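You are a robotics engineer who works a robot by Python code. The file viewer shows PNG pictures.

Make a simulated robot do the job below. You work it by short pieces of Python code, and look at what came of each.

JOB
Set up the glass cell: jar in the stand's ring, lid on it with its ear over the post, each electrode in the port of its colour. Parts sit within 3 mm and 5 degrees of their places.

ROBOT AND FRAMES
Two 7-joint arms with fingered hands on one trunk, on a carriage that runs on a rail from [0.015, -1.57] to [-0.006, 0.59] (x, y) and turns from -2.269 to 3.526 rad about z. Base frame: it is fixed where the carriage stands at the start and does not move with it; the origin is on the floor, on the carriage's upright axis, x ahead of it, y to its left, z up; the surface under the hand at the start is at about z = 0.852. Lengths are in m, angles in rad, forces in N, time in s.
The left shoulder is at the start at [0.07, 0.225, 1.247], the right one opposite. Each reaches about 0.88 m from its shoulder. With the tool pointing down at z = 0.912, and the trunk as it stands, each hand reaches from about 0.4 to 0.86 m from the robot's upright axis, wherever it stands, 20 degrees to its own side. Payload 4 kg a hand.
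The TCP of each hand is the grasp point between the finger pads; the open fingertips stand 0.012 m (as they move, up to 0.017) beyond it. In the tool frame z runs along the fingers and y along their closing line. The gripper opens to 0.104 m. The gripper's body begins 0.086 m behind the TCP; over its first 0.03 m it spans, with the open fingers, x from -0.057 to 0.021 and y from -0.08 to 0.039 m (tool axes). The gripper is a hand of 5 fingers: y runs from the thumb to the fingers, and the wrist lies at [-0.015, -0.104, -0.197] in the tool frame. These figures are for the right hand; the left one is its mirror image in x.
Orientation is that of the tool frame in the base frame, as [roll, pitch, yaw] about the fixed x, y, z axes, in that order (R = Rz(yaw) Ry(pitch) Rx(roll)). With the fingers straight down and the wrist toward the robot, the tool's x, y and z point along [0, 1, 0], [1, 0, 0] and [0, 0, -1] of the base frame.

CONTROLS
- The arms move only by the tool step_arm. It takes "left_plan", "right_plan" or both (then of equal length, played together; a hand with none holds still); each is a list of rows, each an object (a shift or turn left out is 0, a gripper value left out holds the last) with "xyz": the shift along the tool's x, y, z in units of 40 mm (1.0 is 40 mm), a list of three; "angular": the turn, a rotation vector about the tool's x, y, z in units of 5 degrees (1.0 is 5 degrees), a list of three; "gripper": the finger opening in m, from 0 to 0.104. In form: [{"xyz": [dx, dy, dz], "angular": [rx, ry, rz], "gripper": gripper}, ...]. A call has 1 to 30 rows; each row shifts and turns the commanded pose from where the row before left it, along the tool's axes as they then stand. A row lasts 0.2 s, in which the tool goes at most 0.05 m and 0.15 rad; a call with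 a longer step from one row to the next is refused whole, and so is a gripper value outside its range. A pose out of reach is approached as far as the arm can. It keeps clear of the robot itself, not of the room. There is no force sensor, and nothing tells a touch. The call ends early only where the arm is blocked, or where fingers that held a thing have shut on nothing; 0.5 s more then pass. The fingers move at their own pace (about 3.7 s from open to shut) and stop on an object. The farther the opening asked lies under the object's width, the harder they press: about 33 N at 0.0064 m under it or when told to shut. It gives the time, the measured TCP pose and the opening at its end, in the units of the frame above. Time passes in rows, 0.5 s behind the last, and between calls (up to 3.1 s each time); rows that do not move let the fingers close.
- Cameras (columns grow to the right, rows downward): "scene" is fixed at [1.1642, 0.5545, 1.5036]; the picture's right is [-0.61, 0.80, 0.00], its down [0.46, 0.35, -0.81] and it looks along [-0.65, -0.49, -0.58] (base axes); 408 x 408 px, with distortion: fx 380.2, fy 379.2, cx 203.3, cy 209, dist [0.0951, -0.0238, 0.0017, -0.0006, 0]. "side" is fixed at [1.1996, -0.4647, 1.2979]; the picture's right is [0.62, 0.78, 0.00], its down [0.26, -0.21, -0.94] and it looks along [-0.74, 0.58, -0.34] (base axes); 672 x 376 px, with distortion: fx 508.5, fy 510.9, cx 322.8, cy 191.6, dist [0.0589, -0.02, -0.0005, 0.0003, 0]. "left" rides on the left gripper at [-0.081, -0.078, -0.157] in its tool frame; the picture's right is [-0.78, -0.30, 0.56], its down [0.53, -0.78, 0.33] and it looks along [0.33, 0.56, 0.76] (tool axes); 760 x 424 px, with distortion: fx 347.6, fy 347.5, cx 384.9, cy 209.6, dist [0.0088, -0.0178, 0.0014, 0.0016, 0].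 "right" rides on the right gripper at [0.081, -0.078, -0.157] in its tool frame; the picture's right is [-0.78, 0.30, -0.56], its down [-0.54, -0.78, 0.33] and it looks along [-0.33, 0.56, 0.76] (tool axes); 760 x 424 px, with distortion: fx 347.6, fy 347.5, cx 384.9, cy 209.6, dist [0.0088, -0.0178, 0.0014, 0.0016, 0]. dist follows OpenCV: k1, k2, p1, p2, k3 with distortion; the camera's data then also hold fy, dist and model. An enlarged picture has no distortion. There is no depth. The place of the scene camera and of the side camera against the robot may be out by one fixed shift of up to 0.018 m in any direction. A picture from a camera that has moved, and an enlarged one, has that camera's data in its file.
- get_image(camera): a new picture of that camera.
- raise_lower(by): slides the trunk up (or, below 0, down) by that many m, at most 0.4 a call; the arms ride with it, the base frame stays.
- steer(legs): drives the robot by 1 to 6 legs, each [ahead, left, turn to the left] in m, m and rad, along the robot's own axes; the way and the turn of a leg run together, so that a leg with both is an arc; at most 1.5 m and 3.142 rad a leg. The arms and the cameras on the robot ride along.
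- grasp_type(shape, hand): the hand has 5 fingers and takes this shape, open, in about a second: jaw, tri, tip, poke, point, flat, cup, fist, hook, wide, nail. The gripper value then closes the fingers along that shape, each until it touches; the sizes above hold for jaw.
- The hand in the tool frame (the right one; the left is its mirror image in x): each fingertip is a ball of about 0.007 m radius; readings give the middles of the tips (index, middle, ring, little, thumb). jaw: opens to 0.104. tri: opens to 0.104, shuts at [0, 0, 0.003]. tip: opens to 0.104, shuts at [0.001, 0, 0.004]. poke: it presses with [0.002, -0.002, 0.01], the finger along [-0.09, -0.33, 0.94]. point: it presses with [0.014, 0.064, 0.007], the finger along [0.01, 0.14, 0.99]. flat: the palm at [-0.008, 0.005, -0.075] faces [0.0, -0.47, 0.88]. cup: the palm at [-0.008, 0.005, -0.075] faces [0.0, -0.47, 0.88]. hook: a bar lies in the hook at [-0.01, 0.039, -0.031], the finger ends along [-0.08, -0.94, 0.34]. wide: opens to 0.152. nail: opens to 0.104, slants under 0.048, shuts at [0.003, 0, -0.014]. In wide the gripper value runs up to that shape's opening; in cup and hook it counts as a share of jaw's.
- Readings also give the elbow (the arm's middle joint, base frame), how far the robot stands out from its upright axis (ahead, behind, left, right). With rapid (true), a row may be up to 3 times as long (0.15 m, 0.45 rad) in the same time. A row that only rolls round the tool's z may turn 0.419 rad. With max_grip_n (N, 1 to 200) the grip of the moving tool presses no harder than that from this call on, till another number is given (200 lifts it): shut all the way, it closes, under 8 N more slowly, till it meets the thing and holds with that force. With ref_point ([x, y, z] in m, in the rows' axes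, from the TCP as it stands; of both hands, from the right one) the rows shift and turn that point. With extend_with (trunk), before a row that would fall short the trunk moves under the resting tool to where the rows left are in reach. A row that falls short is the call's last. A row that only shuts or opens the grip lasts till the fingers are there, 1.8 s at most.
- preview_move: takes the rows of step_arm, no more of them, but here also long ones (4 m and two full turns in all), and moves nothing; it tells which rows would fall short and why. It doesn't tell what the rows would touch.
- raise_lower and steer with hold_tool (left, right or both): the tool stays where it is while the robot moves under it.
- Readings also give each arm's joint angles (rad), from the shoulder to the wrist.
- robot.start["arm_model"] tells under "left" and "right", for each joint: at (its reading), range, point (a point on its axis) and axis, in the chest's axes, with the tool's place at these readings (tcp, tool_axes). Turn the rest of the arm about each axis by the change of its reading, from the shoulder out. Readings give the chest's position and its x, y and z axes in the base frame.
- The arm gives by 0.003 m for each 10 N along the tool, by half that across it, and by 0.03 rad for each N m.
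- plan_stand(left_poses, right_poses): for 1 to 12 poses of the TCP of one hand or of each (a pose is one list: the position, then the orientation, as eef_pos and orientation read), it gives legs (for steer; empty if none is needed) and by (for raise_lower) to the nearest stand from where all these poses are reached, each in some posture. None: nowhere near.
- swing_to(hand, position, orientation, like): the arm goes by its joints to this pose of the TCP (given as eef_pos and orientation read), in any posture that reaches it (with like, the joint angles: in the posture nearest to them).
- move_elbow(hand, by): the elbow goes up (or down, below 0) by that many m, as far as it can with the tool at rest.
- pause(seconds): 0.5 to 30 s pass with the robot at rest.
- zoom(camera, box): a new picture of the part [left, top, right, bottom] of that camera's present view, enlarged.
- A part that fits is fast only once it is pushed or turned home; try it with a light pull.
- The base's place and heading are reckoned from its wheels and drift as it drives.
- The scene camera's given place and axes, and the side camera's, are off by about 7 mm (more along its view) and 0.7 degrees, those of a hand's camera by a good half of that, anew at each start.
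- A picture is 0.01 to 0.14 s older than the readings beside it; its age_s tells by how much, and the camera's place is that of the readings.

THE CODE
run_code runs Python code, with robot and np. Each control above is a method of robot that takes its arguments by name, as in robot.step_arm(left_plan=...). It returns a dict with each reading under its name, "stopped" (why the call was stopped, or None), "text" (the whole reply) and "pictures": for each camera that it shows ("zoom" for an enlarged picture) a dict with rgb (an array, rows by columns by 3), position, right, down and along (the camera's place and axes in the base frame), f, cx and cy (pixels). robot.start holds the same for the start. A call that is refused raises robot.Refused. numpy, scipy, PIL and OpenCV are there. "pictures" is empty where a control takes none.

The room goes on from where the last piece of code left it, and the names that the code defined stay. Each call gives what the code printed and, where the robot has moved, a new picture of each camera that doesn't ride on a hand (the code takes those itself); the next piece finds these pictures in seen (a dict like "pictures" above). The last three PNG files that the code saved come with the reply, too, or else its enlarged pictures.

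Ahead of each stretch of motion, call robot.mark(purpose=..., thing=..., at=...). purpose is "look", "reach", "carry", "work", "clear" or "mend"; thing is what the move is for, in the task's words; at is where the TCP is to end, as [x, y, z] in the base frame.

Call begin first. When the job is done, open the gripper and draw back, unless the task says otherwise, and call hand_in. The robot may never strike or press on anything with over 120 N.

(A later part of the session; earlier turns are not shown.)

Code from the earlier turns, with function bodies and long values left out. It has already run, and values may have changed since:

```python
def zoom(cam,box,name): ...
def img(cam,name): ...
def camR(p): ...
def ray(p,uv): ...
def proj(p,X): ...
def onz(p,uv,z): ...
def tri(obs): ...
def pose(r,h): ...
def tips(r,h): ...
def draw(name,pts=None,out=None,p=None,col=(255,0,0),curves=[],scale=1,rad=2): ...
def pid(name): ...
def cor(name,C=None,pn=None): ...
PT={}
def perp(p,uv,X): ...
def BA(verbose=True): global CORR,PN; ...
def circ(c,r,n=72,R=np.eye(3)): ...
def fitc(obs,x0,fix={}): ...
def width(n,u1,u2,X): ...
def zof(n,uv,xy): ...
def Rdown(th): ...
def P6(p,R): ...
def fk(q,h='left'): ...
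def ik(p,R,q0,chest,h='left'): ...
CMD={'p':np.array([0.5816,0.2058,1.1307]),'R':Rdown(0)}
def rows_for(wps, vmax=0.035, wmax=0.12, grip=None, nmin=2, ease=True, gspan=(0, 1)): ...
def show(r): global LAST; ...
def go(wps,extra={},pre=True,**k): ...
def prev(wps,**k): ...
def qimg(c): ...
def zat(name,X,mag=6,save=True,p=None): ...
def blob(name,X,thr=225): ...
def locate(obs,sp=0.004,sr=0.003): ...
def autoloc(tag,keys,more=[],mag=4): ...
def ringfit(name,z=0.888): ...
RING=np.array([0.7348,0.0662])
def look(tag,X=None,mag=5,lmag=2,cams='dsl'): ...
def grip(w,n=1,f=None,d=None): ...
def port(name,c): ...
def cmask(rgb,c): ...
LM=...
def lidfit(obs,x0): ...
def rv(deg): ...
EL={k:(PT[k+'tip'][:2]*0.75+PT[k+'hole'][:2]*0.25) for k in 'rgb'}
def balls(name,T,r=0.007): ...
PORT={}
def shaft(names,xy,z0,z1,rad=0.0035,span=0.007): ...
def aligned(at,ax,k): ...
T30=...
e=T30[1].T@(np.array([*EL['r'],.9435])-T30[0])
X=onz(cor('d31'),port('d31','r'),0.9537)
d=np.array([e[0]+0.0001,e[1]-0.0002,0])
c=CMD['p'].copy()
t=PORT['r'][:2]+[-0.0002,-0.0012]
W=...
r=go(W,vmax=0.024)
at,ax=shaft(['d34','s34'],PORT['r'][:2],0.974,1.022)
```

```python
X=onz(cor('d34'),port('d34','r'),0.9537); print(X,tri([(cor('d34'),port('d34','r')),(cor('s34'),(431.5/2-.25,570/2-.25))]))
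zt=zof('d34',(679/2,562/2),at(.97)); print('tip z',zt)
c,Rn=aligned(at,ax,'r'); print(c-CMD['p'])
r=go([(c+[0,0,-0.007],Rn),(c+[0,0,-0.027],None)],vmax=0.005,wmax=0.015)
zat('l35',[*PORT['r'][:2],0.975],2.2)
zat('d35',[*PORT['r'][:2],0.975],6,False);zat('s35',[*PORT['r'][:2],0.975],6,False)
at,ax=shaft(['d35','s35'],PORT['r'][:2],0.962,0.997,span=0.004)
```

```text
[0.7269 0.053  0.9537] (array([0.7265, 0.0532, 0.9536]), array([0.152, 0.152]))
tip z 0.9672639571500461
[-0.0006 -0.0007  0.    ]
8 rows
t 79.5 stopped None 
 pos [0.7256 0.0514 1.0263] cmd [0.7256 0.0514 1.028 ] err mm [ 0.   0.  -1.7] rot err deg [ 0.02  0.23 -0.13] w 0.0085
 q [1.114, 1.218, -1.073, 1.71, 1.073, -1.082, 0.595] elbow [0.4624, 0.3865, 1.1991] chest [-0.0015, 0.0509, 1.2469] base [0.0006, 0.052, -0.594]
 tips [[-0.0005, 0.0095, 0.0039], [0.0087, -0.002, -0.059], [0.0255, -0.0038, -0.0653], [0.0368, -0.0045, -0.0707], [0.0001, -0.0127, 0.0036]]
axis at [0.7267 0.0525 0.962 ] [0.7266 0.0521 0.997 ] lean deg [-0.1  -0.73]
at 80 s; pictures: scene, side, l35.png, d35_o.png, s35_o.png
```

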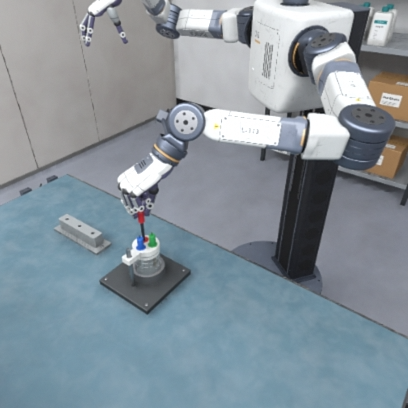

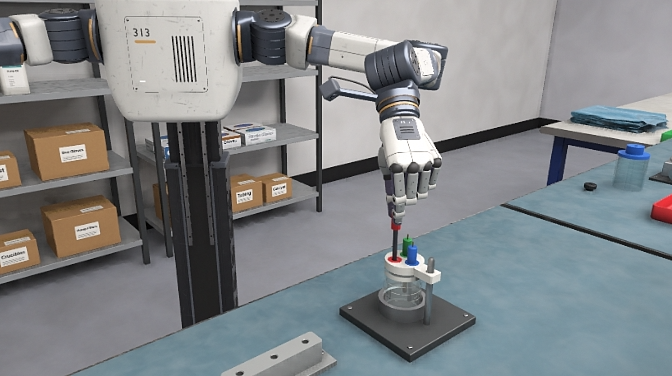

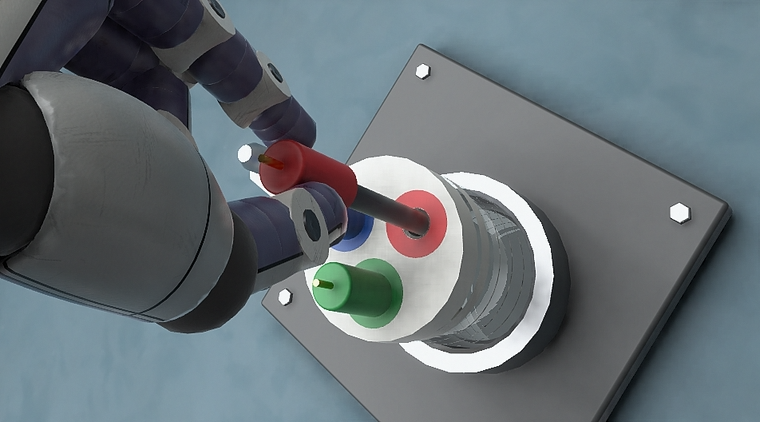

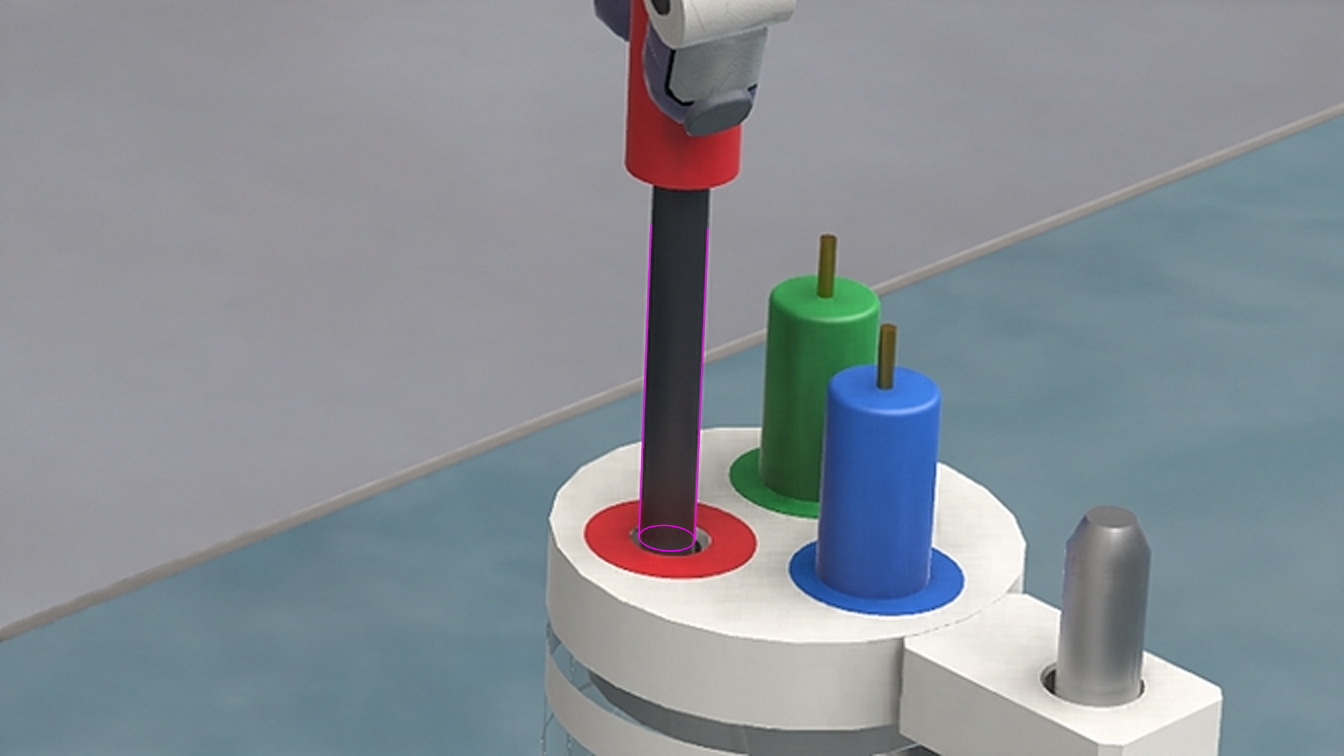

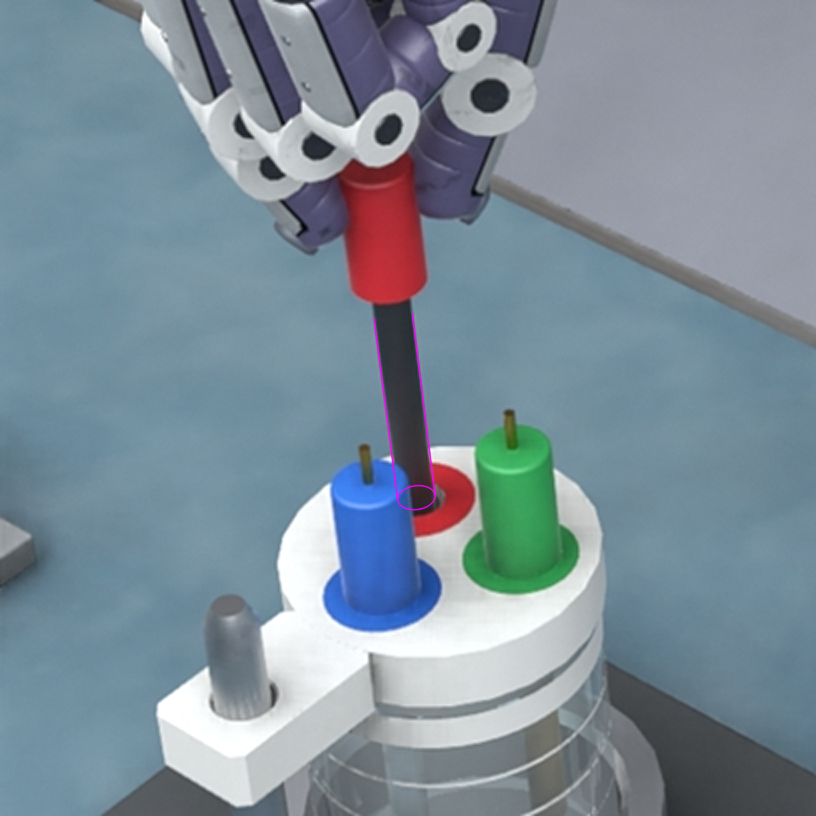

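```python
zb=zof('d35',(682/2,169/2),at(1.0)); print('cap bottom',zb)
c=CMD['p']+[0.0,0.0011,0]
r=go([(c+[0,0,-0.012],None),(c+[0,0,0.9537-zb-0.001],None)],vmax=0.011)
look('36',[*PORT['r'][:2],0.965],mag=6,lmag=2.5)
```

```text
cap bottom 1.004639911369631
7 rows
t 81.2 stopped None 
 pos [0.7266 0.0539 0.9758] cmd [0.7256 0.0525 0.9761] err mm [ 1.   1.4 -0.3] rot err deg [ 0.02  0.23 -0.13] w 0.0085
 q [1.051, 1.211, -1.141, 1.684, 1.014, -0.96, 0.639] elbow [0.4622, 0.3866, 1.1873] chest [-0.0015, 0.0508, 1.2465] base [0.0007, 0.0519, -0.594]
 tips [[-0.0005, 0.0095, 0.0039], [0.0087, -0.002, -0.059], [0.0255, -0.0038, -0.0653], [0.0368, -0.0045, -0.0707], [0.0001, -0.0127, 0.0036]]
at 81 s; pictures: scene, side, d36.png, s36.png, l36.png
```

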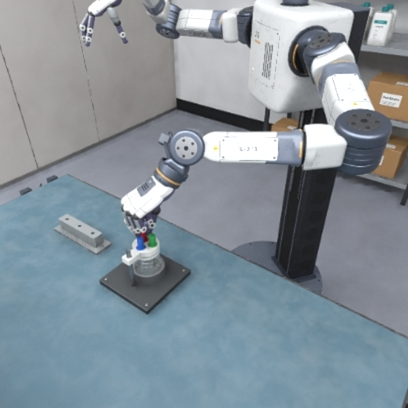

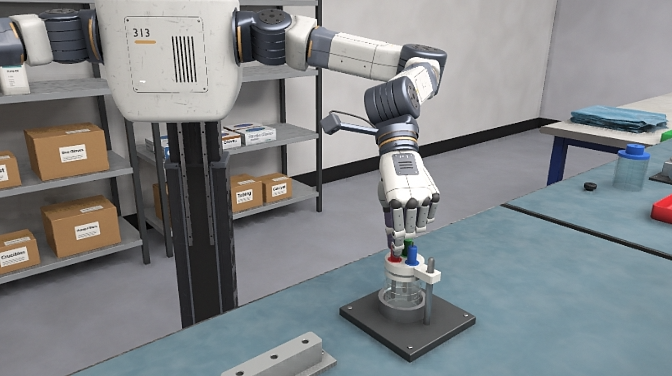

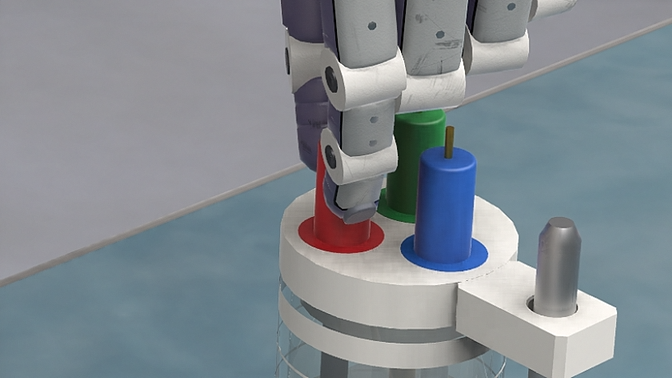

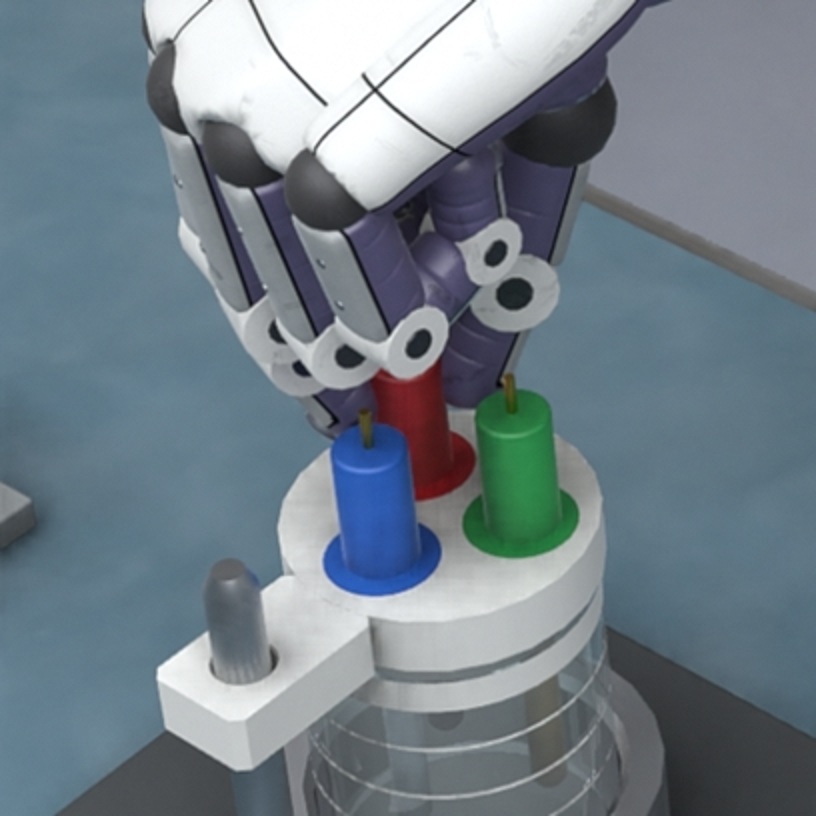

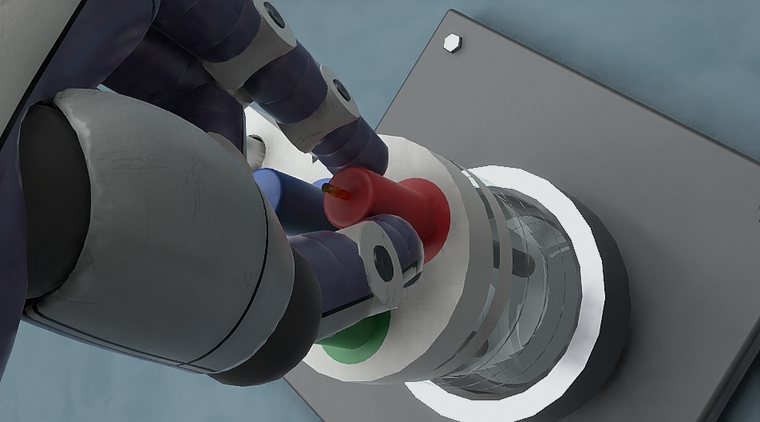

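```python
c=CMD['p'].copy()
robot.mark(purpose='clear',thing='red electrode',at=[0.68,0.04,1.11])
grip(0.026,1)
r=go([([c[0],c[1],1.015],None),([c[0]-0.012,c[1]-0.003,1.06],None),([0.68,0.04,1.11],None)],vmax=0.022,grip=0.07,gspan=(0.5,1))
look('37',[RING[0]+0.01,RING[1],0.93],mag=4,lmag=2.5)
```

```text
t 82.8 stopped None 
 pos [0.7264 0.0541 0.9758] cmd [0.7256 0.0525 0.9761] err mm [ 0.8  1.6 -0.3] rot err deg [ 0.02  0.23 -0.13] w 0.0252
 q [1.051, 1.211, -1.141, 1.684, 1.014, -0.96, 0.639] elbow [0.4622, 0.3866, 1.1873] chest [-0.0016, 0.0509, 1.2465] base [0.0006, 0.052, -0.594]
 tips [[-0.0008, 0.0199, 0.0034], [0.0079, -0.004, -0.0477], [0.0255, -0.0068, -0.0577], [0.0362, -0.0086, -0.0618], [-0.0003, -0.0222, 0.0033]]
9 rows
t 85.0 stopped None 
 pos [0.6815 0.0402 1.1096] cmd [0.68 0.04 1.11] err mm [ 1.5  0.2 -0.4] rot err deg [ 0.04  0.15 -0.13] w 0.071
 q [1.246, 1.237, -1.005, 1.873, 1.134, -1.314, 0.672] elbow [0.4662, 0.3918, 1.2175] chest [-0.0015, 0.0507, 1.2465] base [0.0006, 0.052, -0.594]
 tips [[0.0002, 0.042, 0.0043], [0.0079, -0.004, -0.0477], [0.0252, -0.007, -0.0559], [0.0362, -0.0086, -0.0618], [0.0016, -0.0423, 0.0033]]
at 85 s; pictures: scene, side, d37.png, s37.png, l37.png
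```

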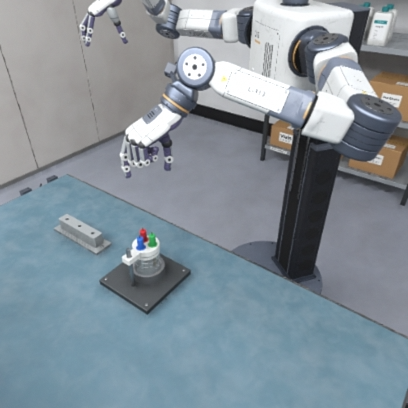

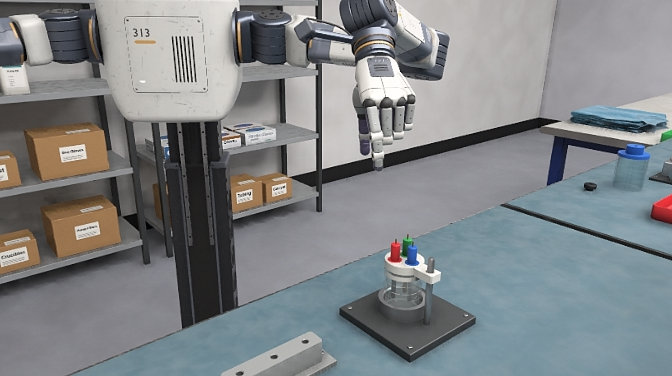

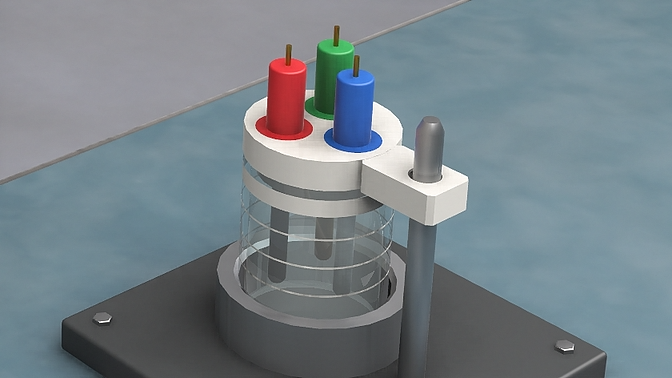

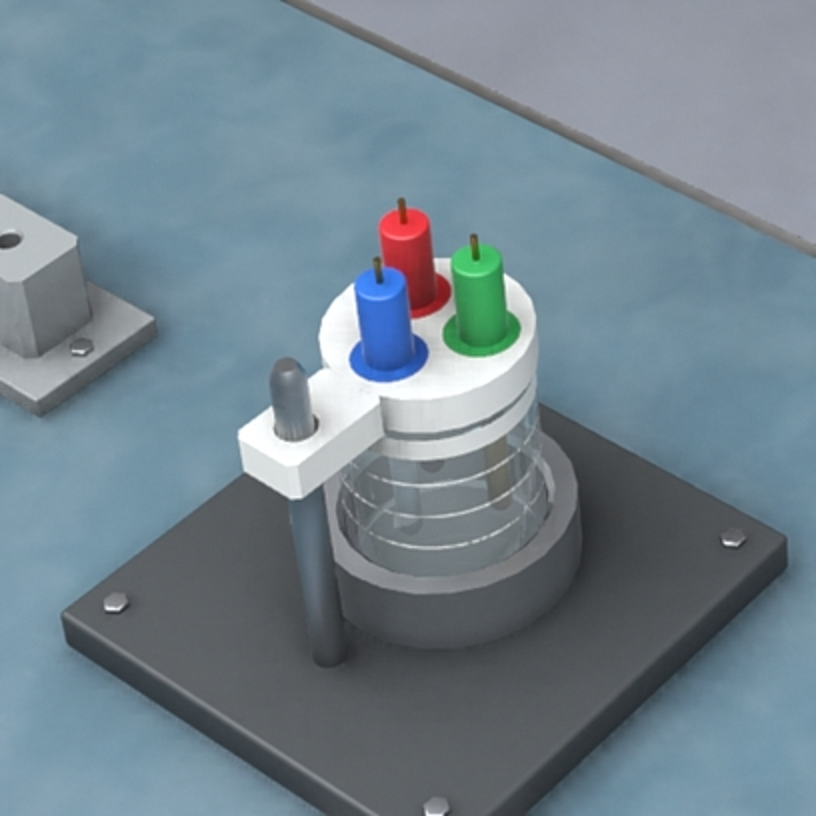

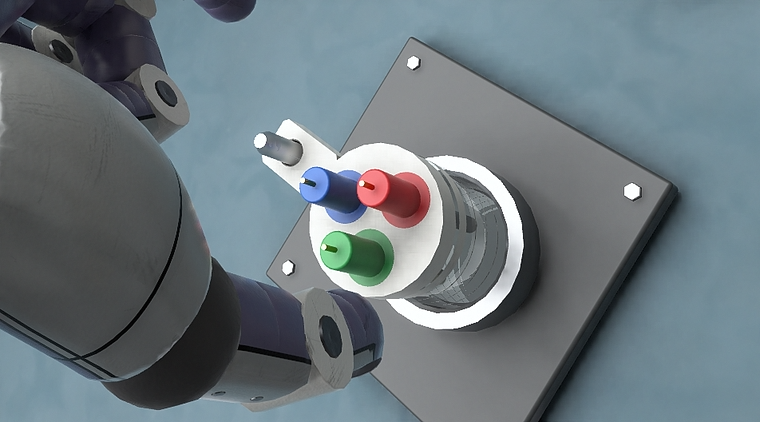

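```python
h=lambda u,v:(u/2-.25,v/2-.25)
Rz=rv([0,0,0.7])
for k,a,b in [('r',(289,45),h(401.5,200)),('g',(337,26.5),h(474,236)),('b',(357,56),h(377.5,259.5))]:
    X,e=tri([(cor('d37'),a),(cor('s37'),b)]); print(k,X,'off ideal mm',np.round((X-(np.array([*RING,0.9887])+Rz@LM[k]))*1000,1))
print('lid',fitc({'d37':[(243.5,121),(402.5,131),(325,162),(270,149)],'s37':[h(319.5,335),h(538,325),h(430,402),h(495,382)]},[*RING,.9537,.03]))
print('jar line',fitc({'d37':[(330,296),(280,287),(370,290)],'s37':[h(440,548),h(380,535),h(510,526)]},[*RING,.896,.029],{3:.0293}))
for k,a,b in [('C',None,h(115,601)),('B',(102.5,317),None),('D',(565,344.5),None)]:
    print(k,np.round((onz(cor('d37' if a else 's37'),a or b,PT[k][2])-PT[k])*1000,1))
```

```text
r [0.7271 0.0533 0.9876] off ideal mm [-0.3  0.4 -1.1]
g [0.7264 0.0799 0.9875] off ideal mm [-0.6  0.6 -1.2]
b [0.7493 0.0661 0.9876] off ideal mm [-0.8 -0.3 -1.1]
lid (array([0.7342, 0.0667, 0.9531, 0.03  ]), np.float64(0.2))
jar line (array([0.7348, 0.0662, 0.897 , 0.0293]), np.float64(0.65))
C [-0.  -0.5  0. ]
B [-0.5  0.6  0. ]
D [-0.6  0.5  0. ]
at 85 s; pictures: none, as the robot has not moved
```

Request:
hand_in()

```text
Handed in.
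```

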